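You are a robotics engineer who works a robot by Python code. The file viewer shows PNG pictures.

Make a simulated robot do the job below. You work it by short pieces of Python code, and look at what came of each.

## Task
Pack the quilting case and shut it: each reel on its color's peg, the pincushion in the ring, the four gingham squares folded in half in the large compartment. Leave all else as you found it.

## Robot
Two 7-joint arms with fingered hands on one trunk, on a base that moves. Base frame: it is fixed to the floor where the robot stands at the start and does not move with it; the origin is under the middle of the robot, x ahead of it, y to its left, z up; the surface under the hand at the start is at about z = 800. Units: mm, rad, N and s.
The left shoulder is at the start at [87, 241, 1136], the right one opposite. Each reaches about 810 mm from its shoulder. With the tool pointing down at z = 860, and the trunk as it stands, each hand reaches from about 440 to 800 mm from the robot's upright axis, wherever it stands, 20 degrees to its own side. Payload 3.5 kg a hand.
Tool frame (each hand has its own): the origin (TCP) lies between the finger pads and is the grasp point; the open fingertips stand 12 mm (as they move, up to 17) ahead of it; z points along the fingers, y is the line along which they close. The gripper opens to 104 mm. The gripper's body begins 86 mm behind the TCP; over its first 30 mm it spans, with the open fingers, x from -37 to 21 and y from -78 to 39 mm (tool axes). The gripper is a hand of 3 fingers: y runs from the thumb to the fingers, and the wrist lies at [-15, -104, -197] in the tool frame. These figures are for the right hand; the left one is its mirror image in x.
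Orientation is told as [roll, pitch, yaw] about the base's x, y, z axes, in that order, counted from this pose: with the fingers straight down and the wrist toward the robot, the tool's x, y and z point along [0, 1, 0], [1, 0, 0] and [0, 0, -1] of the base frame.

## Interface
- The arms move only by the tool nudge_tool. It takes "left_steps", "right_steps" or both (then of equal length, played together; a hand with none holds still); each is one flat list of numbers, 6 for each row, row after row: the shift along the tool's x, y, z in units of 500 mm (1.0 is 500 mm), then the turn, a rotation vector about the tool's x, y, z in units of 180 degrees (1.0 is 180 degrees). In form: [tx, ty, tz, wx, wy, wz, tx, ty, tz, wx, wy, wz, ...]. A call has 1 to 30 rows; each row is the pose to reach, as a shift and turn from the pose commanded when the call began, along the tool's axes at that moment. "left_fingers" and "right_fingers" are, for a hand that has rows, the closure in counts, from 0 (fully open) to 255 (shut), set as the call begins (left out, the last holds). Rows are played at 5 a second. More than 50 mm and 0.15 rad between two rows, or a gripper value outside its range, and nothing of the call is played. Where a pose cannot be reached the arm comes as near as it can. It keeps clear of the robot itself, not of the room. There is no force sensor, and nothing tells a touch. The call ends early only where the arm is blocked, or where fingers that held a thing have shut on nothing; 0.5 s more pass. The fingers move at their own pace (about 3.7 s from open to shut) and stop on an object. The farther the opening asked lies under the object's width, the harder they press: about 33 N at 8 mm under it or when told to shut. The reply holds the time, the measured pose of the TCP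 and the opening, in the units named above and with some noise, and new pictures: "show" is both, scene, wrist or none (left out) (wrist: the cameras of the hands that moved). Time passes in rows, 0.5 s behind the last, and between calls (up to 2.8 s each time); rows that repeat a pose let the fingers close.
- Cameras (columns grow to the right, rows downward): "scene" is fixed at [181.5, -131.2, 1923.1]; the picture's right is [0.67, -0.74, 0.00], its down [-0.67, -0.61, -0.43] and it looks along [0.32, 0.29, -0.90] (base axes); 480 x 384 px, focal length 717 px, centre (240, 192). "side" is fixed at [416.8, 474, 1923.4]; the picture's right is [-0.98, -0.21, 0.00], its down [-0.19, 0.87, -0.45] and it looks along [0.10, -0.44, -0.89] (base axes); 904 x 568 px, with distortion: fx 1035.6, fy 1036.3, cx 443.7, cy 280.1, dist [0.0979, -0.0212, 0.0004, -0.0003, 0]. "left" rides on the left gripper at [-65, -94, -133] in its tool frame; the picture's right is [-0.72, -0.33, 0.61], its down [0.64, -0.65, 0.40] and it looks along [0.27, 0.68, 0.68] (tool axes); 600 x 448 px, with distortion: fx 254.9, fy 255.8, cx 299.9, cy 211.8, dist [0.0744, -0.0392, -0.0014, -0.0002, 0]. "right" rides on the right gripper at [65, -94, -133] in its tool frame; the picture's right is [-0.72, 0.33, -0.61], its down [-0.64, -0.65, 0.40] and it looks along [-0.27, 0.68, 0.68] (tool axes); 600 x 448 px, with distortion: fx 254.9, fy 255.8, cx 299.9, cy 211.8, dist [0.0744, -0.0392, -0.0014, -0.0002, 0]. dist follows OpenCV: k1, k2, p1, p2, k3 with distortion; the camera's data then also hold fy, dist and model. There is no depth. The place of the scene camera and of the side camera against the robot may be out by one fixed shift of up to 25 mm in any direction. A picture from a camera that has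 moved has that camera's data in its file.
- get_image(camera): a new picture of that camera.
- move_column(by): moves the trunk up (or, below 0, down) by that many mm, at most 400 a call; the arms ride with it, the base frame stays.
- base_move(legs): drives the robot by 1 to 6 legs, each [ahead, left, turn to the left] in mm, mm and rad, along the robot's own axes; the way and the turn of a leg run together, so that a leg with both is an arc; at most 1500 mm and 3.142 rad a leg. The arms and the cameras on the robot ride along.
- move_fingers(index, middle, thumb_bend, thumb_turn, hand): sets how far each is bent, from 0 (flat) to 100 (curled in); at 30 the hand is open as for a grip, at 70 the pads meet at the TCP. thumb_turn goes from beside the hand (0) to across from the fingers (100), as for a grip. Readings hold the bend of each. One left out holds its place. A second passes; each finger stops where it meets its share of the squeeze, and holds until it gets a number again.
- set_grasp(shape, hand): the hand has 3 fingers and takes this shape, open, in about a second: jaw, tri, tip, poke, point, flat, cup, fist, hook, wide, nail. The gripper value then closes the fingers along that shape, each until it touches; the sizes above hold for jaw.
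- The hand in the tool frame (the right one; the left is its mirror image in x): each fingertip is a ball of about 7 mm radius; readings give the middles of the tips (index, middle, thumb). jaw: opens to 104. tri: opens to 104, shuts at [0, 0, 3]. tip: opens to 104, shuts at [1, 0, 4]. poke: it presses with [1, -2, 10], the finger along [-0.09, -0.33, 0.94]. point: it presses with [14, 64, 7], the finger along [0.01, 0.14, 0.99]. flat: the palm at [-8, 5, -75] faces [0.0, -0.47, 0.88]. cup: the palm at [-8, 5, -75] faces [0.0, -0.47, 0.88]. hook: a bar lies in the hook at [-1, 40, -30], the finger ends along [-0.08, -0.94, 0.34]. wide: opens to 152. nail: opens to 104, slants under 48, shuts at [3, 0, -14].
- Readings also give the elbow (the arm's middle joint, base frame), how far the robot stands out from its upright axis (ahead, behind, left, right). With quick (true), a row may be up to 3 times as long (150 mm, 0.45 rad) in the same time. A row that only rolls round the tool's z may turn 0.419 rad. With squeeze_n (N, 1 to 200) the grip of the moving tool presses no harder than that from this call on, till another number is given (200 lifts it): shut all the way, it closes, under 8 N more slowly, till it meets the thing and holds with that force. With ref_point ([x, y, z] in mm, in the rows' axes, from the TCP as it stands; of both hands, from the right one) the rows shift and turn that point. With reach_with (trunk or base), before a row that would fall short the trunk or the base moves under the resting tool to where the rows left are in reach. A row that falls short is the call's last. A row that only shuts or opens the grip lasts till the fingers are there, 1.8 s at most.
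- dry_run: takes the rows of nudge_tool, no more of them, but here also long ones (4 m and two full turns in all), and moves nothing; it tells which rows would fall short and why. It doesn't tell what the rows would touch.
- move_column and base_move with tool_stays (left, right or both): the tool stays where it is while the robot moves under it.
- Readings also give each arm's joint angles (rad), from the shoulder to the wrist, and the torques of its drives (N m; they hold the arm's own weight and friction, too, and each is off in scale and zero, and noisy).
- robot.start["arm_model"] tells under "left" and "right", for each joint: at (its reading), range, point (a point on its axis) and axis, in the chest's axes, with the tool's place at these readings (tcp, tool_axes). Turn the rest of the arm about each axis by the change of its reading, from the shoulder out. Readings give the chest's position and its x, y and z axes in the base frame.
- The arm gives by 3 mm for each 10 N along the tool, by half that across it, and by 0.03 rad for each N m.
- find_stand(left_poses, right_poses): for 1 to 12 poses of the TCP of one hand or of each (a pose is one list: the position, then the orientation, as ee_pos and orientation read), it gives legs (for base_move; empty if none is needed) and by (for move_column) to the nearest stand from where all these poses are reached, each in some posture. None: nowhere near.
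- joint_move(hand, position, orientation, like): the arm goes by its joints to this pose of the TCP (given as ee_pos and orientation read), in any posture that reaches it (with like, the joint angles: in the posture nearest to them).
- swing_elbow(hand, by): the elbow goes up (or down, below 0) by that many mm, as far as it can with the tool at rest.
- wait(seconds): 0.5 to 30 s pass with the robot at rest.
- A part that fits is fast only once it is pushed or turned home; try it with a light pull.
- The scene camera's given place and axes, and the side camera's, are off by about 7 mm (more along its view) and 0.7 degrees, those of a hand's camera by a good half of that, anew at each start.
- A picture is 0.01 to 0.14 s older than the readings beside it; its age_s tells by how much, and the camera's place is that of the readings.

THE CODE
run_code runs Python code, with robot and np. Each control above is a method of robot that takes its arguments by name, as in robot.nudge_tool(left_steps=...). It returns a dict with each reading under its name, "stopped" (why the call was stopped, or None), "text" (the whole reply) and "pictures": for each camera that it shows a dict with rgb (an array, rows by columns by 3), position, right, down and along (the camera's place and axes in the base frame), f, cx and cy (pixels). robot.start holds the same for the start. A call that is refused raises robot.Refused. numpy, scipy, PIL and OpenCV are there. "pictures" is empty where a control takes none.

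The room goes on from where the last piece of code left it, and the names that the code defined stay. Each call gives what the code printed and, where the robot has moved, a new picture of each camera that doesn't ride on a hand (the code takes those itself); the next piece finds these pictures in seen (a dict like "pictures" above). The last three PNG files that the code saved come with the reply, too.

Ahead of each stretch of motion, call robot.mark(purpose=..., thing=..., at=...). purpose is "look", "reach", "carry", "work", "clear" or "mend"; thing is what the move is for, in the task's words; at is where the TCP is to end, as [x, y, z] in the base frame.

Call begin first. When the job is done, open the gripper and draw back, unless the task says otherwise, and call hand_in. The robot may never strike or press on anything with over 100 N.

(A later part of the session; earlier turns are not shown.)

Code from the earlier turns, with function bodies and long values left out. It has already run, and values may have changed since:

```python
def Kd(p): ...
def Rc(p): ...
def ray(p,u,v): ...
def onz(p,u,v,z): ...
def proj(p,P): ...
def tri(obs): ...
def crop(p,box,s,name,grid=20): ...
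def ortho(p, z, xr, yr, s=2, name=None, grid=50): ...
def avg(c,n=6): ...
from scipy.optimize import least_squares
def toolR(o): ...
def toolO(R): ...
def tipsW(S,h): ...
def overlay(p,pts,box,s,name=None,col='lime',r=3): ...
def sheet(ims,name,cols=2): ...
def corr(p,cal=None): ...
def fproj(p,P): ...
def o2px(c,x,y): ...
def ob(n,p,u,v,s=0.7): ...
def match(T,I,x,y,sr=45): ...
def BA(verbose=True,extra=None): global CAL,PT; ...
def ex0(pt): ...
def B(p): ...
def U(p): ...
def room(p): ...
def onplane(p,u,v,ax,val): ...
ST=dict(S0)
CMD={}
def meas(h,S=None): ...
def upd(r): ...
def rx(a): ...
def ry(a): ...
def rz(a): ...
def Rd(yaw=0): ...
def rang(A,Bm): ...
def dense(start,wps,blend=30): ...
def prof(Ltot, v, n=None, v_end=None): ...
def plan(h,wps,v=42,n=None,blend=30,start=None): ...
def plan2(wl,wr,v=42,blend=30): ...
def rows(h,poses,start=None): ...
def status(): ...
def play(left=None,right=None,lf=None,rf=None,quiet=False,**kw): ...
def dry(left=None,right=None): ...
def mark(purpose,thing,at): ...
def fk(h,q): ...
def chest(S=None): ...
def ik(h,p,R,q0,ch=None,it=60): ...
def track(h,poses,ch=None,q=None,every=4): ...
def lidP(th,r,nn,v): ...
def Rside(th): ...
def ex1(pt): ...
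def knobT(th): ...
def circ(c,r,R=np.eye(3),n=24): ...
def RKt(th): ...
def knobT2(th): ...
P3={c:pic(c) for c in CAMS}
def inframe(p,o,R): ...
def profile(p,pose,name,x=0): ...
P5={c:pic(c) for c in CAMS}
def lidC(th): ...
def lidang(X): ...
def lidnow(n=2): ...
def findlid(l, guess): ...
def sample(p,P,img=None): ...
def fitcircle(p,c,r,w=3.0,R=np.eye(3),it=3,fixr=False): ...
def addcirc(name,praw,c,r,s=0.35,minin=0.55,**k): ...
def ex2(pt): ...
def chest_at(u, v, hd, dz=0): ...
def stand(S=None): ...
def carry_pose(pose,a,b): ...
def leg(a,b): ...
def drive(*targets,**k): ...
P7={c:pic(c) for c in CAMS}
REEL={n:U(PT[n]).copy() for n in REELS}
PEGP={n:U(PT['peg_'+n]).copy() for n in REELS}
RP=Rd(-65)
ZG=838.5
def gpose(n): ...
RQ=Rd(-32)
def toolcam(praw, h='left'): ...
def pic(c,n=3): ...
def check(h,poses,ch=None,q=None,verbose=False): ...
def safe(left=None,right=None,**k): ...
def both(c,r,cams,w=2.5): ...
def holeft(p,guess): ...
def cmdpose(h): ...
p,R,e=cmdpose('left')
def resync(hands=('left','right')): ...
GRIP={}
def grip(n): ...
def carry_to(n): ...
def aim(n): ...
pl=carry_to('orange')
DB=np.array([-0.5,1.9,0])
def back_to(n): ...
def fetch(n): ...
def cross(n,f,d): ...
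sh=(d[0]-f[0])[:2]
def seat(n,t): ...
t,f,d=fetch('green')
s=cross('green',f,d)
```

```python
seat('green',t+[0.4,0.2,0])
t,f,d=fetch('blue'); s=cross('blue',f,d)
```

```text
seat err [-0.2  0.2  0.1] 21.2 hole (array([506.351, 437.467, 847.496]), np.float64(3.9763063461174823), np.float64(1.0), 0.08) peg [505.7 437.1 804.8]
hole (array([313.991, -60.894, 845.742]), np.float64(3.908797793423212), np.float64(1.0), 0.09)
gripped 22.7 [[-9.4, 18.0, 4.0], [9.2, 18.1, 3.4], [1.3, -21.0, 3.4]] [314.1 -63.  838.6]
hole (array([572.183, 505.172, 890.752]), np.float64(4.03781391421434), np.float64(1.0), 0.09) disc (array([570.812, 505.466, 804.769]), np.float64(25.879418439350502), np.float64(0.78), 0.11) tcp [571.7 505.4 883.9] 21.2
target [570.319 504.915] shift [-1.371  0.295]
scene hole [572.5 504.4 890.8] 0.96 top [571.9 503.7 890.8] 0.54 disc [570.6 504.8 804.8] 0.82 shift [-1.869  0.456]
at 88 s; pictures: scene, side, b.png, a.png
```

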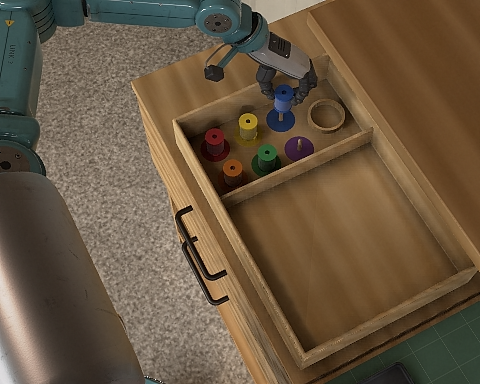

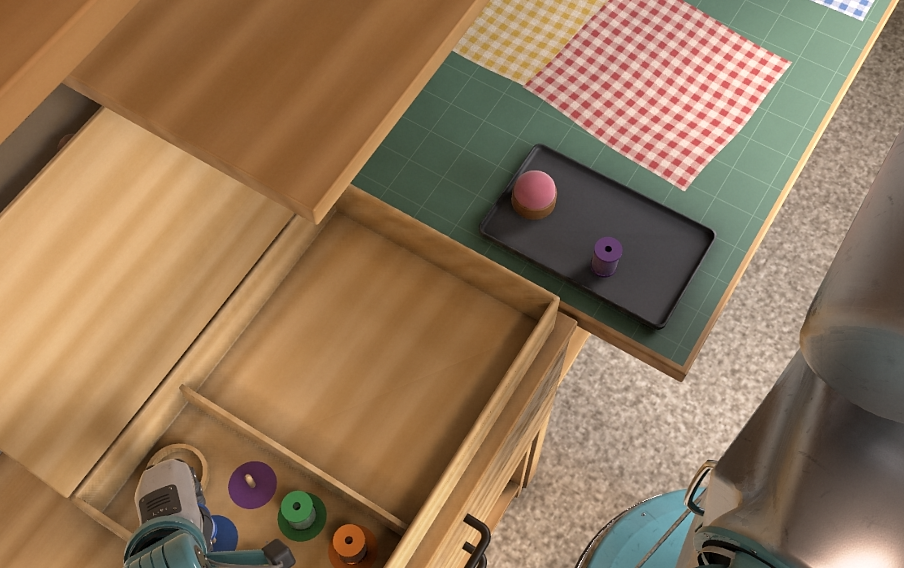

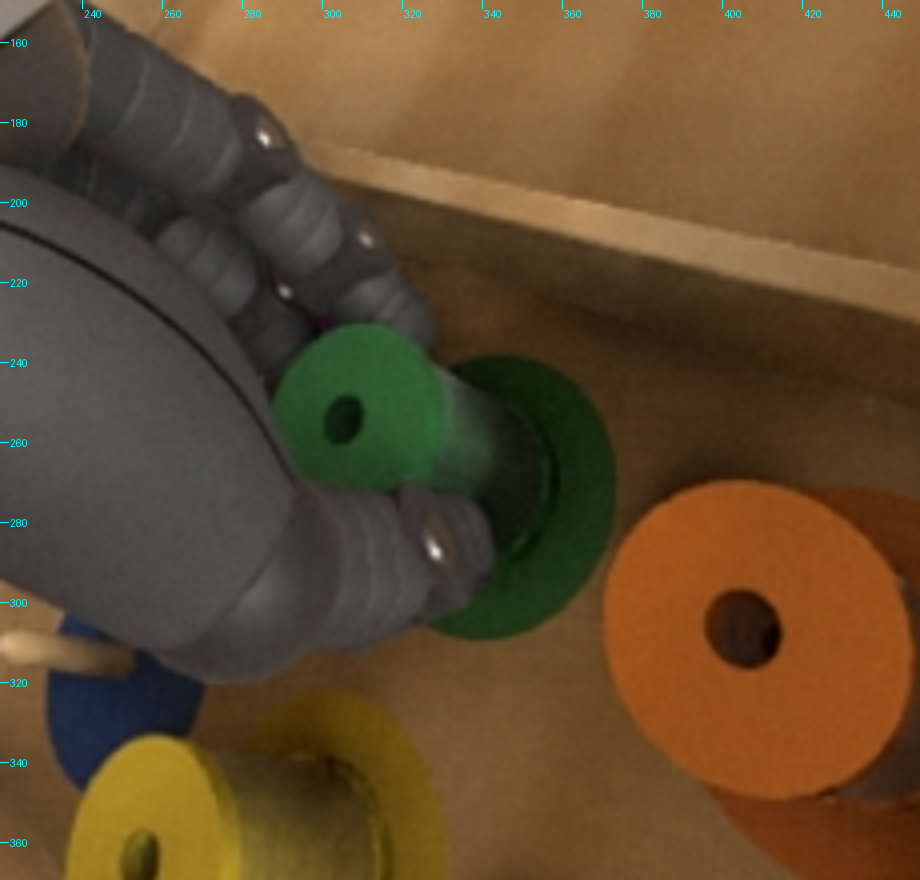

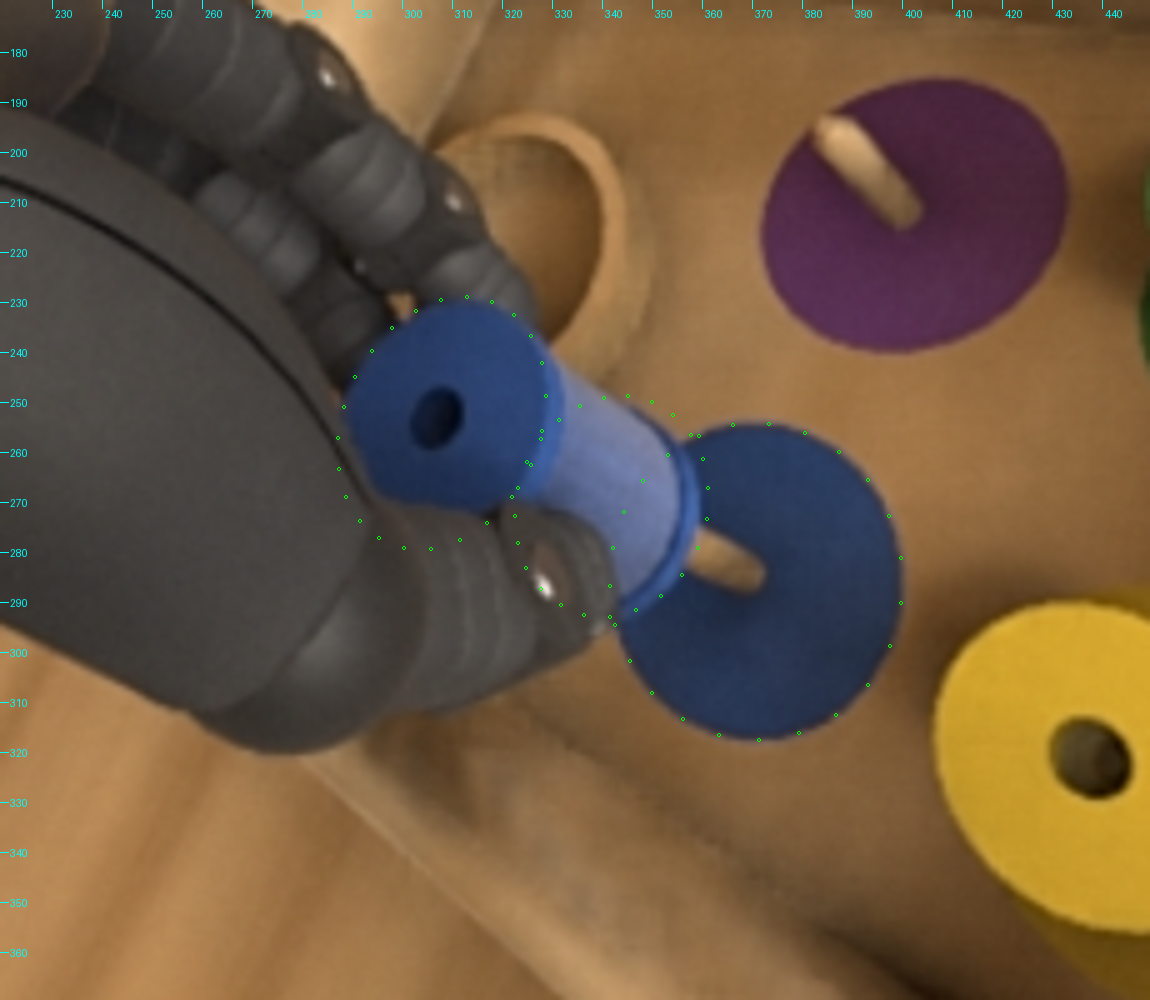

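```python
seat('blue',t+[-0.4,-0.5,0])
t,f,d=fetch('purple'); s=cross('purple',f,d)
PP={c:pic(c) for c in ['side','left','right']}
```

```text
seat err [0.1 0.1 0.6] 21.2 hole (array([571.78 , 504.829, 847.469]), np.float64(4.023434575628576), np.float64(1.0), 0.11) peg [570.8 505.  804.8]
hole (array([374.05 ,   5.104, 845.741]), np.float64(3.9104206413260645), np.float64(1.0), 0.08)
gripped 24.1 [[-9.7, 20.2, 3.9], [7.2, 19.0, 3.7], [-0.7, -18.6, 3.1]] [374.3   3.8 838.3]
hole (array([573.287, 437.007, 890.852]), np.float64(4.001401045107959), np.float64(1.0), 0.06) disc (array([570.959, 437.406, 804.787]), np.float64(25.965151251944764), np.float64(0.81), 0.11) tcp [571.8 437.3 883.7] 22.7
target [569.378 437.053] shift [-2.328  0.399]
scene hole [573.4 436.3 890.9] 1.0 top [572.9 435.8 890.9] 0.69 disc [570.7 437.  804.8] 0.65 shift [-2.74   0.742]
at 100 s; pictures: scene, side, b.png, a.png
```

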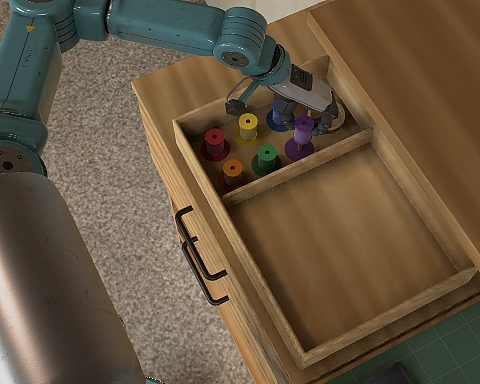

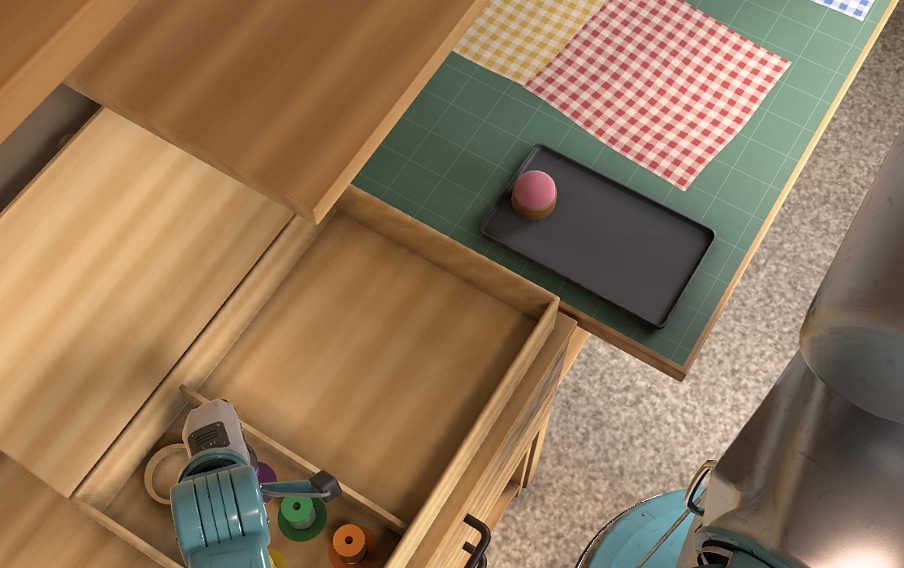

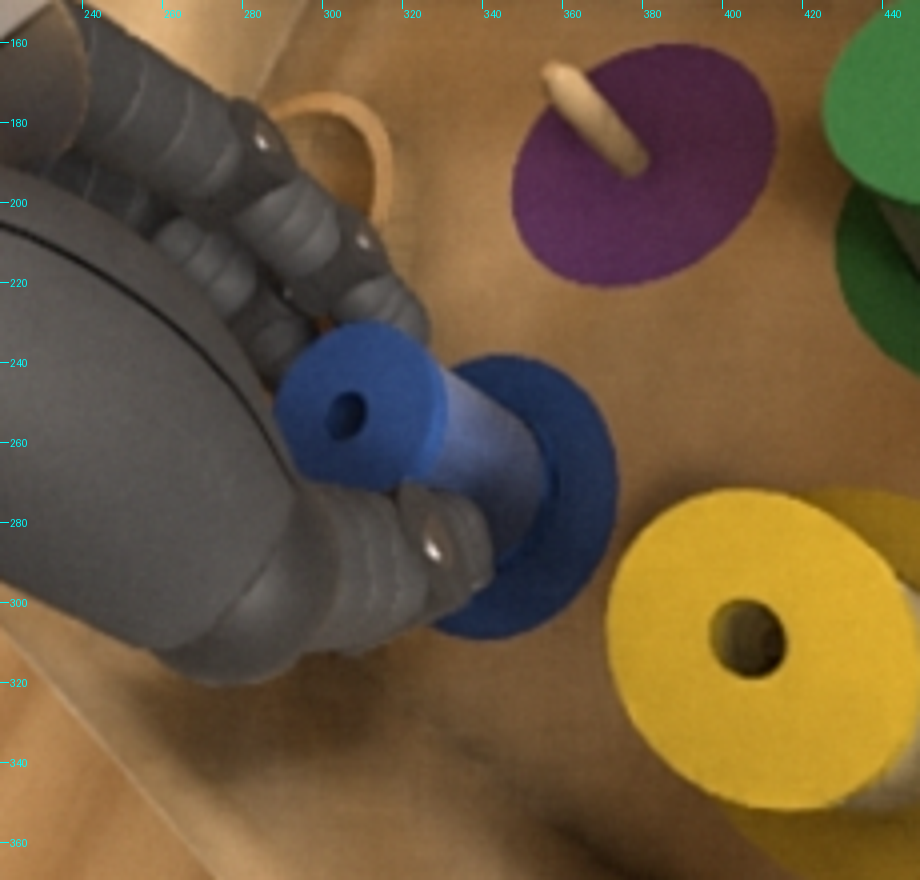

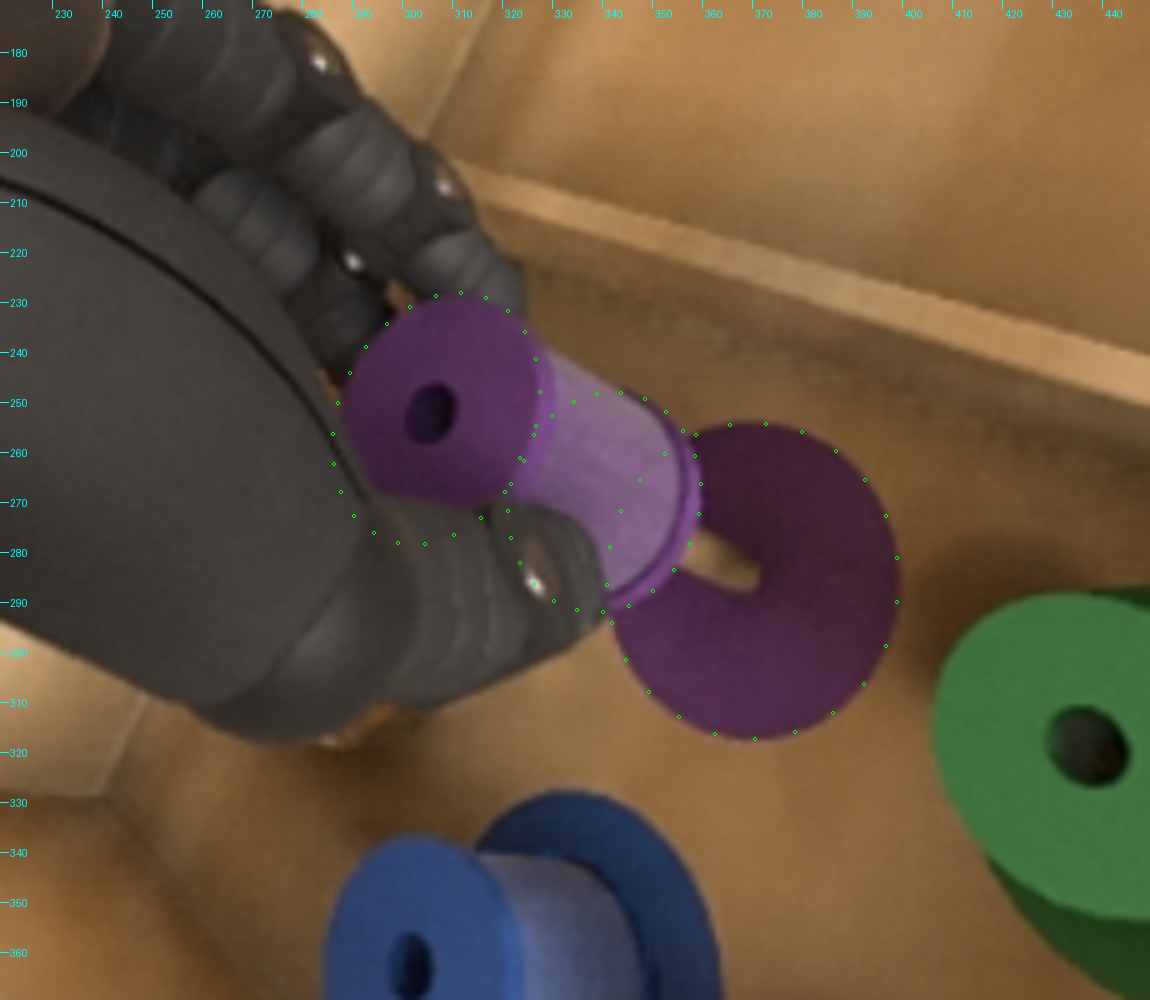

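```python
dS=room(PP['side']); rR=room(PP['right']); l3=room(P3['left']); l5=room(P5['left']); s5=room(P5['scene']); d5=room(P5['side'])
pc=np.array([490,-34,803.6])
def pin_pts(c,r=26,h=20,H=42):
    return np.vstack([circ(c,r),circ(c+[0,0,h],r),[c+[0,0,H]]])
for p in (dS,l3,rR): print(fitcircle(p,pc,26),fitcircle(p,pc+[0,0,20],26))
for z in (814,817,820):
    print(z,[ (fitcircle(p,[645,470.5,z],28,w=2)[:2],fitcircle(p,[645,470.5,z],33,w=2)[:2]) for p in (d5,s5)])
sheet([overlay(dS,pin_pts(pc),(500,160,570,230),9,r=1.5),overlay(l3,pin_pts(pc),(320,105,390,175),9,r=1.5),overlay(rR,pin_pts(pc),(0,35,70,115),8,r=1.5),overlay(l5,pin_pts(pc),(375,60,445,130),9,r=1.5),
overlay(d5,np.vstack([circ([645,470.5,817],28),circ([645,470.5,817],33),circ([645,470.5,805],33)]),(135,435,215,515),8,r=1.5),overlay(s5,np.vstack([circ([645,470.5,817],28),circ([645,470.5,817],33),circ([645,470.5,805],33)]),(300,90,355,145),11,r=1.5)],'a.png',3)
```

```text
(array([490.24 , -32.199, 803.6  ]), np.float64(27.80144658785024), np.float64(0.6), 0.28) (array([491.345, -34.241, 823.6  ]), np.float64(26.717828686098734), np.float64(0.56), 0.29)
(array([489.613, -34.222, 803.6  ]), np.float64(28.375978931916492), np.float64(0.49), 0.31) (array([490.541, -34.593, 823.6  ]), np.float64(27.752055502858887), np.float64(0.58), 0.32)
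(array([487.808, -34.358, 803.6  ]), np.float64(26.444887608191067), np.float64(0.22), 0.24) (array([485.287, -31.849, 823.6  ]), np.float64(28.75152279680012), np.float64(0.28), 0.33)
814 [((array([644.913, 470.791, 814.   ]), np.float64(28.366620475714676)), (array([644.99 , 470.845, 814.   ]), np.float64(33.151898071690674))), ((array([644.909, 472.265, 814.   ]), np.float64(28.342837639640166)), (array([644.746, 472.247, 814.   ]), np.float64(33.04446173867586)))]
817 [((array([643.771, 471.096, 817.   ]), np.float64(28.288562838462216)), (array([643.848, 471.15 , 817.   ]), np.float64(33.06067922834712))), ((array([643.694, 470.786, 817.   ]), np.float64(28.26165234213148)), (array([643.537, 470.767, 817.   ]), np.float64(32.953330745209236)))]
820 [((array([642.626, 471.399, 820.   ]), np.float64(28.209220041605057)), (array([642.705, 471.455, 820.   ]), np.float64(32.96956581020423))), ((array([642.392, 469.317, 820.   ]), np.float64(28.11226040829643)), (array([642.327, 469.289, 820.   ]), np.float64(32.85910772672345)))]
at 100 s; pictures: a.png
```

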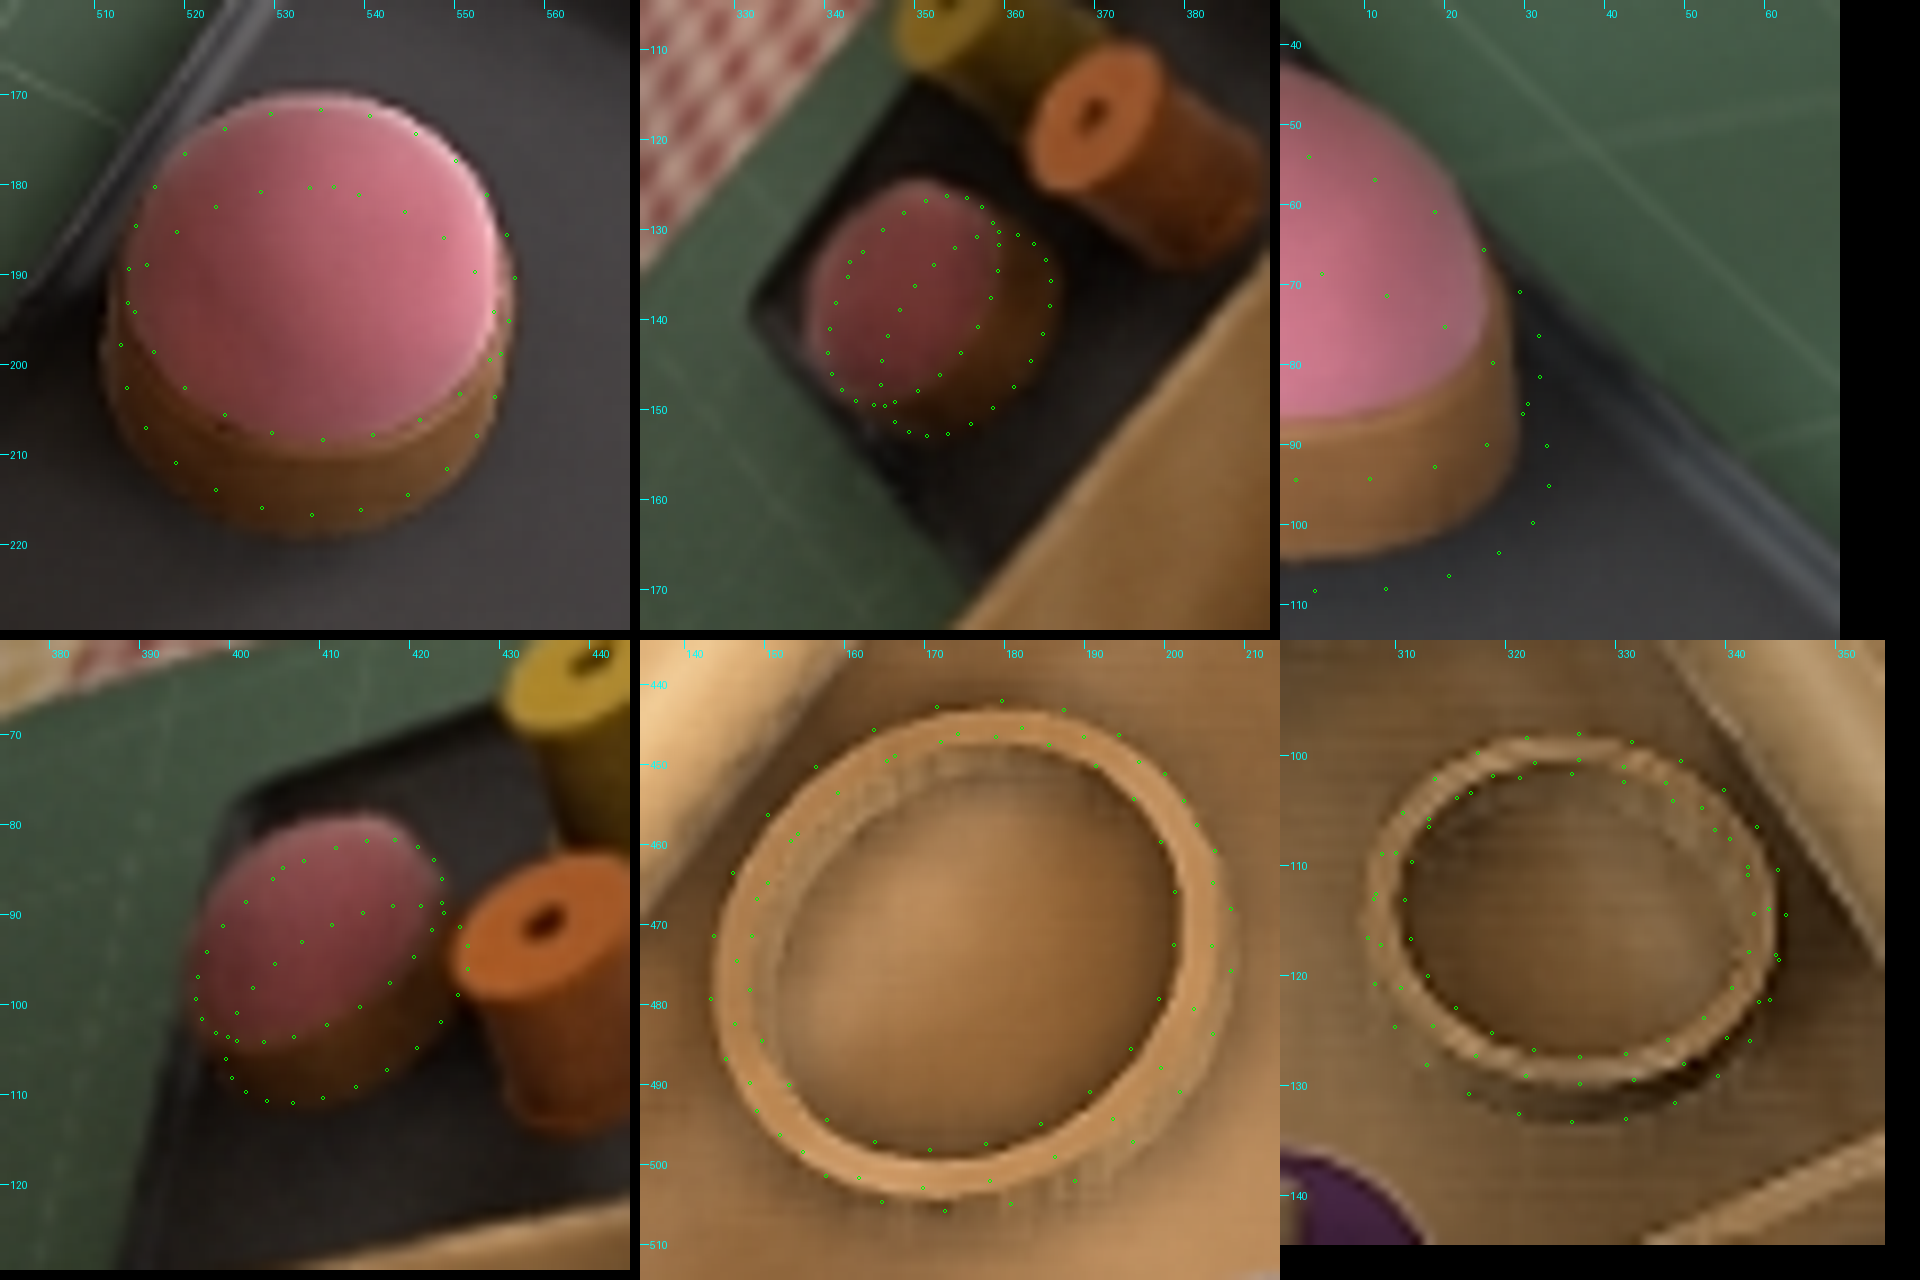

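```python
seat('purple',t+[0.2,0.1,0])
PIN=np.array([490.3,-33.2,803.6]); RN=Rd(-72)
p0=CMD['left'][0]; g=PIN+DB*[1,0.6,0]; g[2]=868
mark('reach','pincushion',[g[0],g[1],826])
pl=plan('left',[(np.array([p0[0],p0[1],895]),RQ),(np.array([p0[0]-8,p0[1]-50,922]),Rd(-36)),(np.array([g[0]+4,40,920]),Rd(-69)),(g+[0,0,25],RN),(g,RN)],v=45,blend=22)
check('left',pl,verbose=True); safe(left=pl,lf=85)
Pa=pic('left',4); la=room(Pa); print(ST['left_fingertips'])
overlay(la,pin_pts(PIN+DB*[1,.6,0],27.4,22,36),(260,180,440,350),6,'a.png',r=1.5)
```

```text
seat err [-0.1  0.9  0.3] 22.7 hole (array([571.63 , 437.738, 847.487]), np.float64(4.024801512681251), np.float64(1.0), 0.06) peg [570.8 437.1 804.8]
left worst 0.2 wrist dist 364 488 qmin [ 1.28  0.03 -1.41  1.35  1.13 -1.14  0.19] qmax [ 1.52  1.28 -1.21  1.99  1.32 -0.82  0.39] elbow z 1053.0 1100.0 wrist zmax 1119.0
left tcp [489.7 -32.1 867.5] err [-0.1 -0.1 -0.5] 0.3 open 69.5 elbow [ 404.  343. 1053.] q [1.471, 0.037, -1.417, 1.36, 1.14, -1.007, 0.202]
right tcp [ 447.7 -328.9  990.4] err [0.1 0.5 0.3] 0.2 open 73.8 elbow [  74. -377. 1122.] q [1.253, 1.436, -0.836, 1.798, 1.487, -1.169, 0.115]
[[-9.2, 42.4, 3.5], [8.5, 42.5, 3.4], [0.3, -42.3, 3.6]]
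at 107 s; pictures: scene, side, b.png, a.png
```

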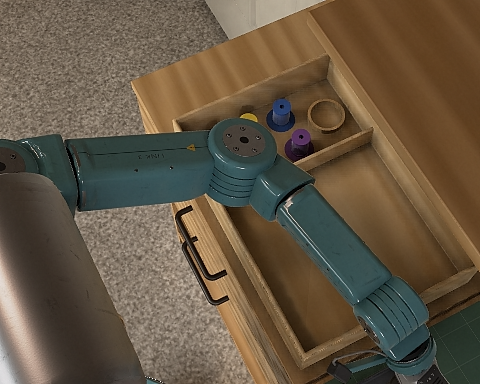

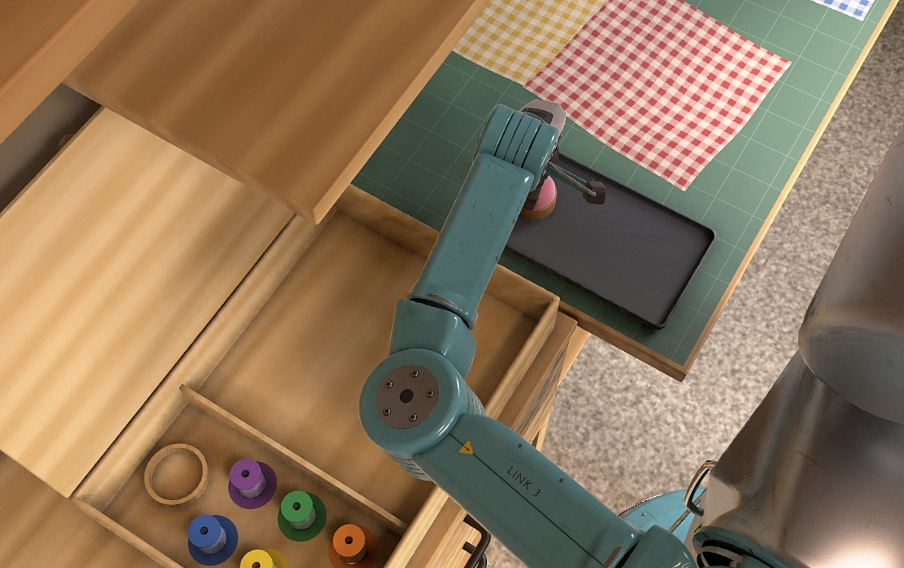

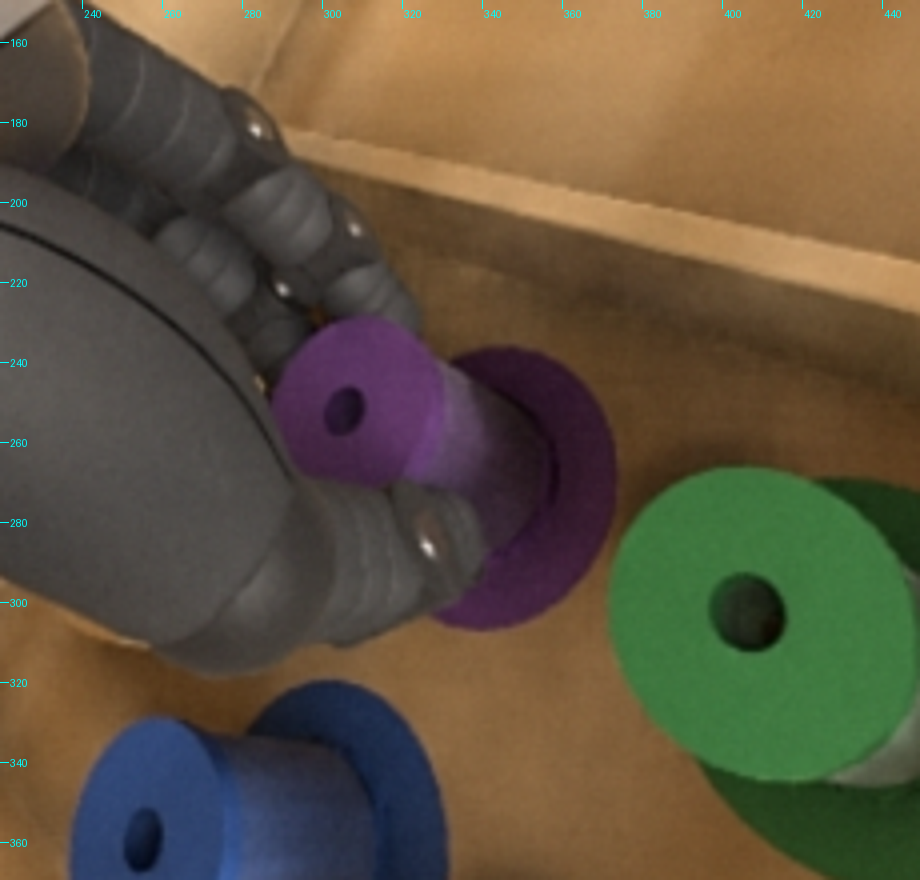

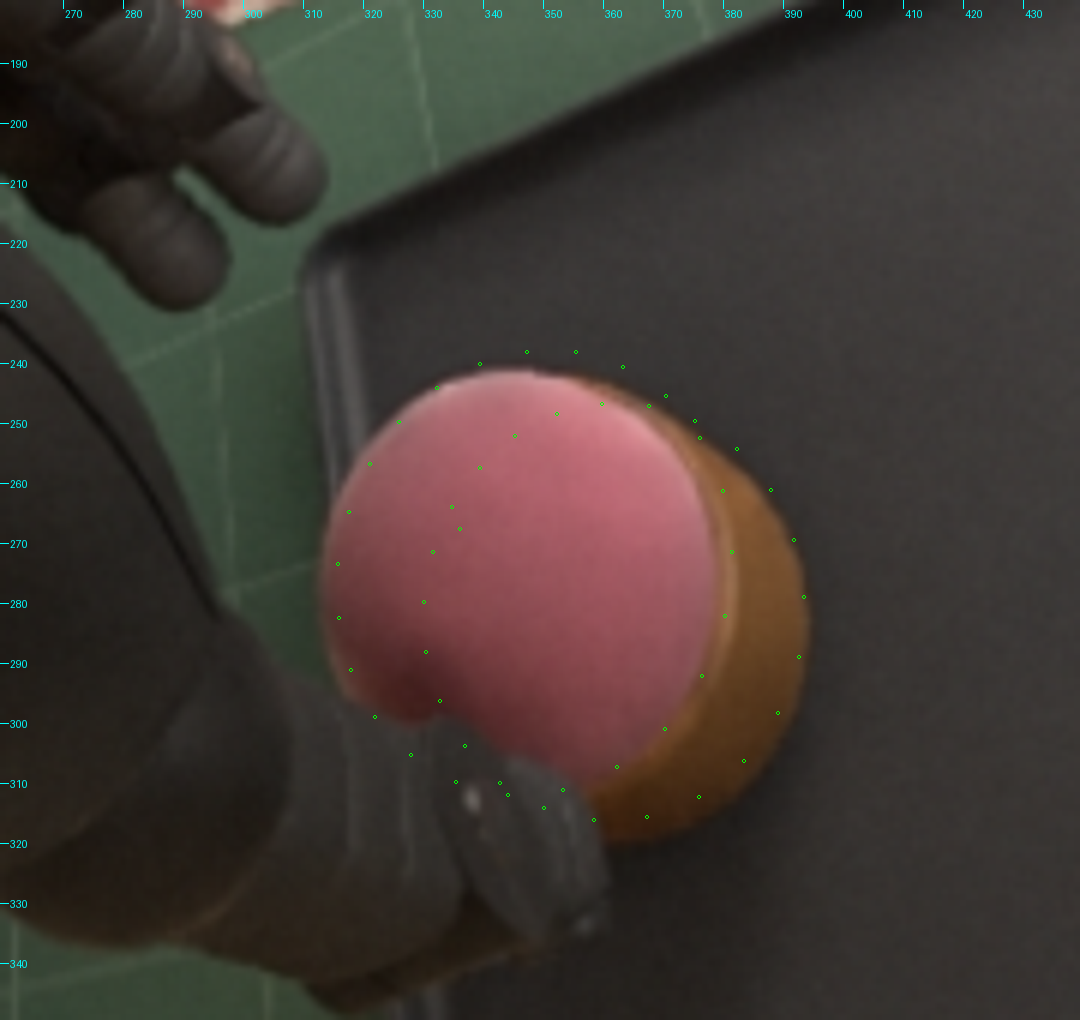

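```python
def arcfit(p,c,r,half=75,w=4,fixr=None,chan=None,it=3):
    c=np.array(c,float); to=np.arctan2(*(p['position']-c)[1::-1]); a=to+np.radians(np.linspace(-half,half,61)); D=np.stack([np.cos(a),np.sin(a),0*a],1)
    if fixr: r=fixr
    for k in range(it):
        t=np.linspace(-w,w,61); S=sample(p,c+D[:,None,:]*(r+t)[None,:,None])
        if chan is not None: S=(S@np.array(chan,float))[...,None]
        G=np.nan_to_num(np.linalg.norm(S[:,6:]-S[:,:-6],axis=2)); tt=t[3:-3]
        Gm=np.maximum(G-0.6*G.max(1,keepdims=True),0); e=(Gm*tt).sum(1)/(Gm.sum(1)+1e-9); ok=G.max(1)>0.25*np.median(G.max(1))
        A=np.stack([np.cos(a),np.sin(a),np.ones_like(a)*(0 if fixr else 1)],1)
        s=least_squares(lambda x:np.append((A@x-e)[ok],0.05*x[2]),np.zeros(3),loss='cauchy',f_scale=0.25)
        c=c+[s.x[0],s.x[1],0]; r+=s.x[2]; res=(A@s.x-e)[ok]; w=max(w*.7,2)
    return c.round(2),round(r,2),round((np.abs(res)<.5).sum()/61,2)
print(arcfit(la,[490,-29,803.6],27.4,chan=[1,0,-1]),arcfit(dS,[490,-31,803.6],27.4,chan=[1,0,-1]))
for rr in (27,27.5): print(rr,arcfit(la,[490,-29,803.6],27.4,chan=[1,0,-1],fixr=rr),arcfit(dS,[490,-31,803.6],27.4,chan=[1,0,-1],fixr=rr))
for z in (822,824,826): print(z,arcfit(la,[490,-29,z],25,chan=[0,-1,1]),arcfit(dS,[490,-31,z],25,chan=[0,-1,1]))
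RR=Rd(-80)
pl=plan('left',[([490,-30,930],RN),([640,440,930],RR),([644,471,828],RR)]); check('left',pl,verbose=True); dry(pl)
```

```text
(array([489.76, -29.12, 803.6 ]), np.float64(26.96), np.float64(0.93)) (array([489.74, -31.2 , 803.6 ]), np.float64(26.96), np.float64(1.0))
27 (array([489.79, -29.14, 803.6 ]), np.float64(27.0), np.float64(0.93)) (array([489.76, -31.24, 803.6 ]), np.float64(27.0), np.float64(1.0))
27.5 (array([490.31, -29.45, 803.6 ]), np.float64(27.5), np.float64(0.92)) (array([490.01, -31.84, 803.6 ]), np.float64(27.5), np.float64(1.0))
822 (array([491.69, -30.64, 822.  ]), np.float64(25.59), np.float64(0.8)) (array([490.55, -33.11, 822.  ]), np.float64(25.06), np.float64(0.92))
824 (array([490.76, -29.89, 824.  ]), np.float64(25.32), np.float64(0.8)) (array([490.07, -31.98, 824.  ]), np.float64(25.01), np.float64(0.92))
826 (array([489.82, -29.13, 826.  ]), np.float64(25.05), np.float64(0.8)) (array([489.59, -30.84, 826.  ]), np.float64(24.97), np.float64(0.92))
left worst 0.3 wrist dist 441 562 qmin [ 1.36  0.04 -1.4   0.74  1.16 -1.43 -1.44] qmax [ 1.57  0.86 -1.09  1.62  1.88 -1.03  0.21] elbow z 1056.0 1091.0 wrist zmax 1127.0
every row is in reach
left fingertips at the last pose, as now bent (base frame): [[750.0, 184.0, 824.0], [766.0, 181.0, 824.0], [773.0, 265.0, 825.0]]
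at 107 s; pictures: scene, side
```

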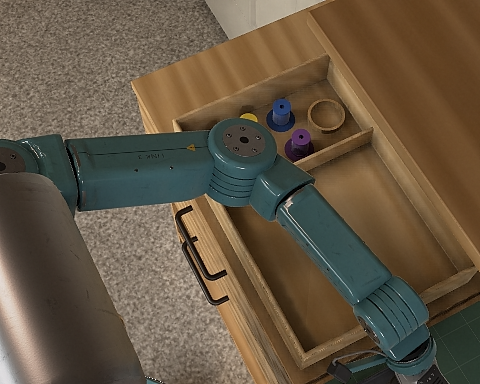

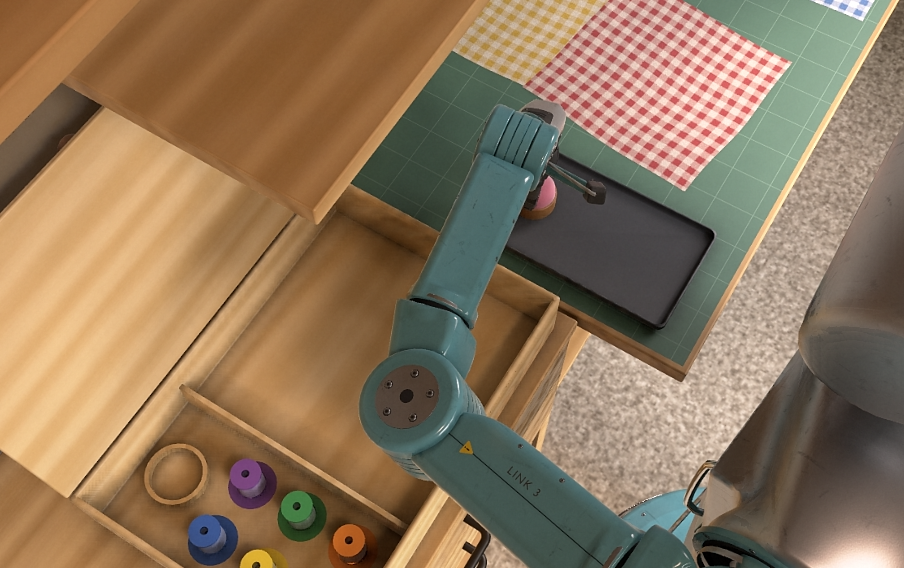

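```python
g=np.array([489.8,-30.0,825.6]); mark('reach','pincushion',g)
play(left=plan('left',[(g+[0,0,25],RN),(g,RN)],v=20,blend=5),quiet=True)
play(left=[CMD['left']],lf=255,squeeze_n=10); print(ST['left_fingertips'])
Pb=pic('left',3); lb=room(Pb); o,R=meas('left')
f=arcfit(lb,[489.8,-29.1,803.6],27,chan=[1,0,-1],fixr=27,half=55); f2=arcfit(lb,[489.8,-29.1,825.7],25,chan=[0,-1,1],fixr=25,half=55); print(f,f2)
PINB=R.T@(f[0]-o); PINT=R.T@(f2[0]-o); print(PINB,PINT)
assert 44<ST['left_opening']<58
RING=np.array([643.8,471.0,816.7]); t=RING-RR@PINB*[1,1,0]
mark('carry','pincushion',[t[0],t[1],828])
p0=CMD['left'][0]
pl=plan('left',[(np.array([p0[0],p0[1],890]),RN),(np.array([p0[0]+12,p0[1]+45,930]),RN),(np.array([t[0]-12,t[1]-35,925]),RR),(np.array([t[0],t[1],895]),RR),(np.array([t[0],t[1],853]),RR)],v=42,blend=22)
safe(left=pl); print(ST['left_fingertips'])
Pc=pic('left',4); lc=room(Pc); o,R=meas('left')
f=arcfit(lc,o+R@PINB,27,fixr=27,half=55,w=2.5); f2=arcfit(lc,o+R@PINT,25,chan=[0,-1,1],fixr=25,half=55); print(f,o+R@PINB,f2,o+R@PINT)
print('ring',arcfit(lc,RING,33,half=55,w=2.5,fixr=33),arcfit(lc,RING,28.3,half=50,w=2,fixr=28.3))
sheet([overlay(lb,pin_pts(np.array([489.8,-29.1,803.6]),27,22,36),(250,180,430,350),5,r=1.5),overlay(lc,np.vstack([pin_pts(o+R@PINB,27,22,36),circ(RING,33),circ(RING,28.3)]),(250,180,430,350),5,r=1.5)],'a.png')
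```

```text
left tcp [489.5 -29.6 825.9] err [-0.3  0.4  0.3] 0.3 open 45.4 elbow [ 397.  345. 1031.] q [1.398, 0.038, -1.449, 1.323, 1.089, -0.939, 0.178]
right tcp [ 447.7 -328.9  990.2] err [0.1 0.5 0.1] 0.2 open 73.8 elbow [  74. -377. 1122.] q [1.253, 1.436, -0.836, 1.798, 1.487, -1.169, 0.115]
[[-9.4, 29.0, 4.2], [8.3, 28.7, 3.6], [0.2, -32.8, 2.9]]
(array([489.96, -29.32, 803.6 ]), np.float64(27.0), np.float64(0.8)) (array([489.86, -29.55, 825.7 ]), np.float64(25.0), np.float64(0.77))
[ 0.563 -0.241 22.298] [0.352 0.013 0.199]
left tcp [642.9 471.4 852.5] err [-0.3  0.7 -0.5] 0.2 open 44.6 elbow [ 361.  570. 1067.] q [1.396, 0.808, -1.1, 0.796, 1.89, -1.398, -1.395]
right tcp [ 447.7 -328.7  990.3] err [0.2 0.6 0.2] 0.2 open 73.8 elbow [  74. -377. 1122.] q [1.251, 1.436, -0.836, 1.798, 1.485, -1.168, 0.115]
[[-8.2, 28.2, 4.0], [8.2, 28.3, 3.7], [0.7, -32.5, 3.2]]
(array([643.62, 472.36, 830.2 ]), np.float64(27.0), np.float64(0.79)) [643.504 471.689 830.202] (array([642.97, 472.27, 852.3 ]), np.float64(25.0), np.float64(0.75)) [643.289 471.439 852.301]
ring (array([643.97, 470.87, 816.7 ]), np.float64(33.0), np.float64(0.93)) (array([644.2 , 470.92, 816.7 ]), np.float64(28.3), np.float64(0.87))
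at 114 s; pictures: scene, side, a.png
```

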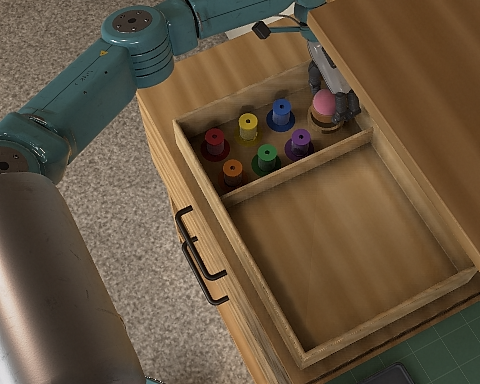

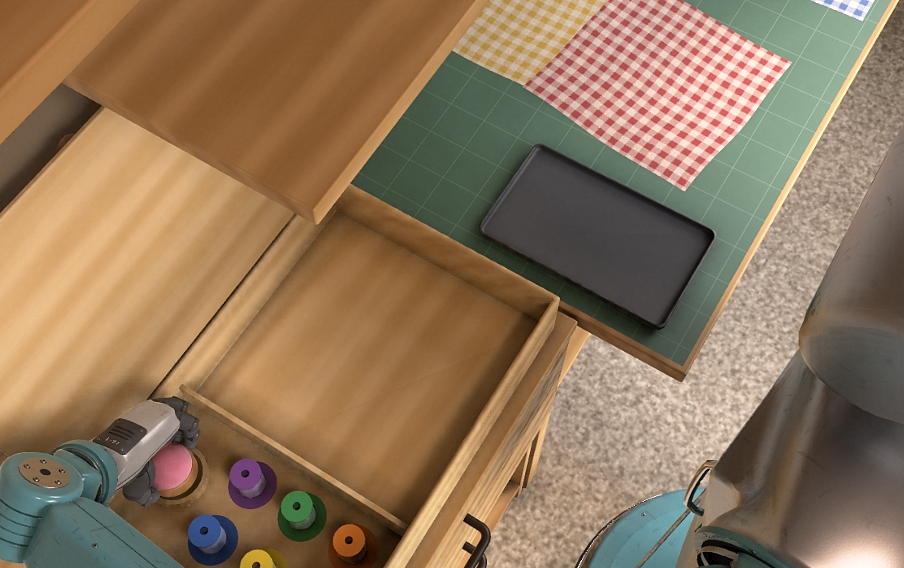

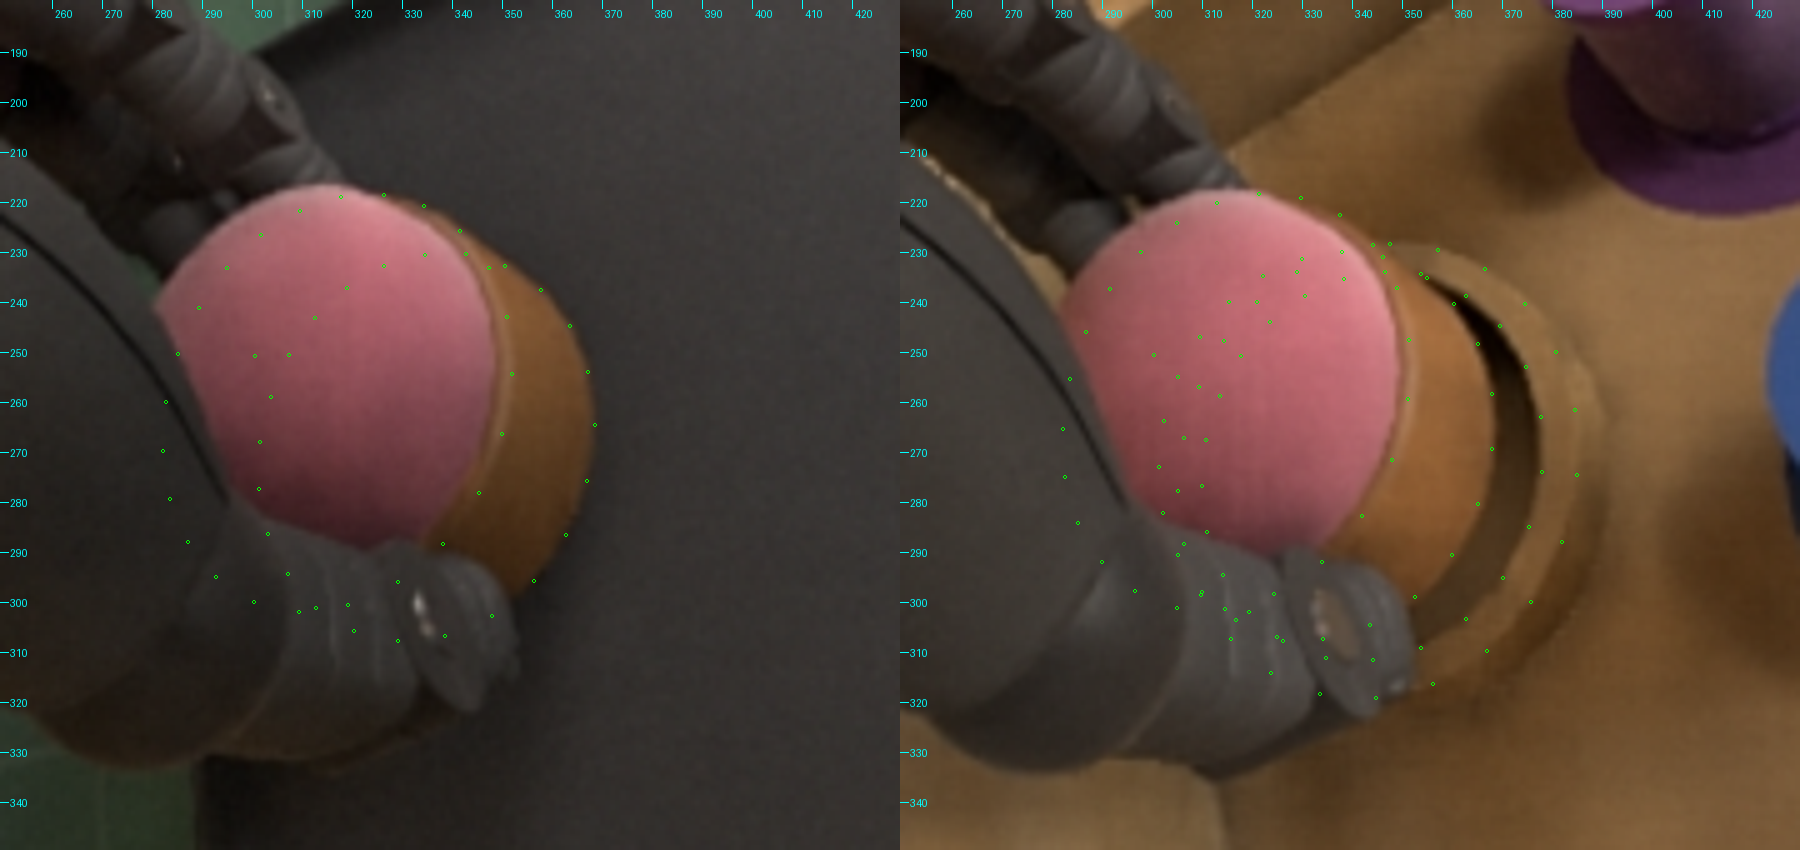

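```python
t=CMD['left'][0]+[0.45,-1.4,0]
play(left=plan('left',[(np.array([t[0],t[1],844]),RR),(np.array([t[0],t[1],828.6]),RR)],v=7,blend=3))
print(ST['left_fingertips'])
Pd=pic('left',3); ld=room(Pd); o,R=meas('left')
f2=arcfit(ld,o+R@PINT,25,chan=[0,-1,1],fixr=25,half=55); print(f2,o+R@PINT)
assert abs(o[2]-828.6)<2 and np.linalg.norm(f2[0][:2]-RING[:2])<2
mark('clear','pincushion',[t[0],t[1],920])
play(left=[CMD['left']],lf=112,quiet=True)
Pe=pic('left',3); le=room(Pe)
print(arcfit(le,[644,471,827],25,chan=[0,-1,1],fixr=25,half=55))
sheet([overlay(p,np.vstack([circ([644,471,827],25)]),(250,180,430,350),5,r=1.5) for p in (ld,le)],'a.png')
rR=room(pic('right',4)); dS=room(pic('side',4)); l7=room(P7['left'])
ortho(rR,800.5,(200,850),(-850,-50),2,'b.png'); ortho(dS,800.5,(200,850),(-850,-50),2,'c.png')
```

```text
left tcp [643.9 468.8 830.6] err [ 0.2 -0.5  2. ] 0.3 open 45.0 elbow [ 362.  562. 1058.] q [1.361, 0.778, -1.089, 0.745, 1.887, -1.374, -1.44]
right tcp [ 447.4 -329.1  990.4] err [-0.1  0.3  0.3] 0.1 open 73.8 elbow [  74. -377. 1122.] q [1.251, 1.436, -0.836, 1.798, 1.485, -1.168, 0.115]
[[-9.7, 28.1, 4.3], [8.9, 28.5, 3.6], [0.7, -32.5, 3.2]]
(array([644.22, 469.54, 830.4 ]), np.float64(25.0), np.float64(0.79)) [644.242 468.805 830.402]
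(array([644.12, 469.89, 827.  ]), np.float64(25.0), np.float64(0.9))
at 117 s; pictures: scene, side, a.png, b.png, c.png
```

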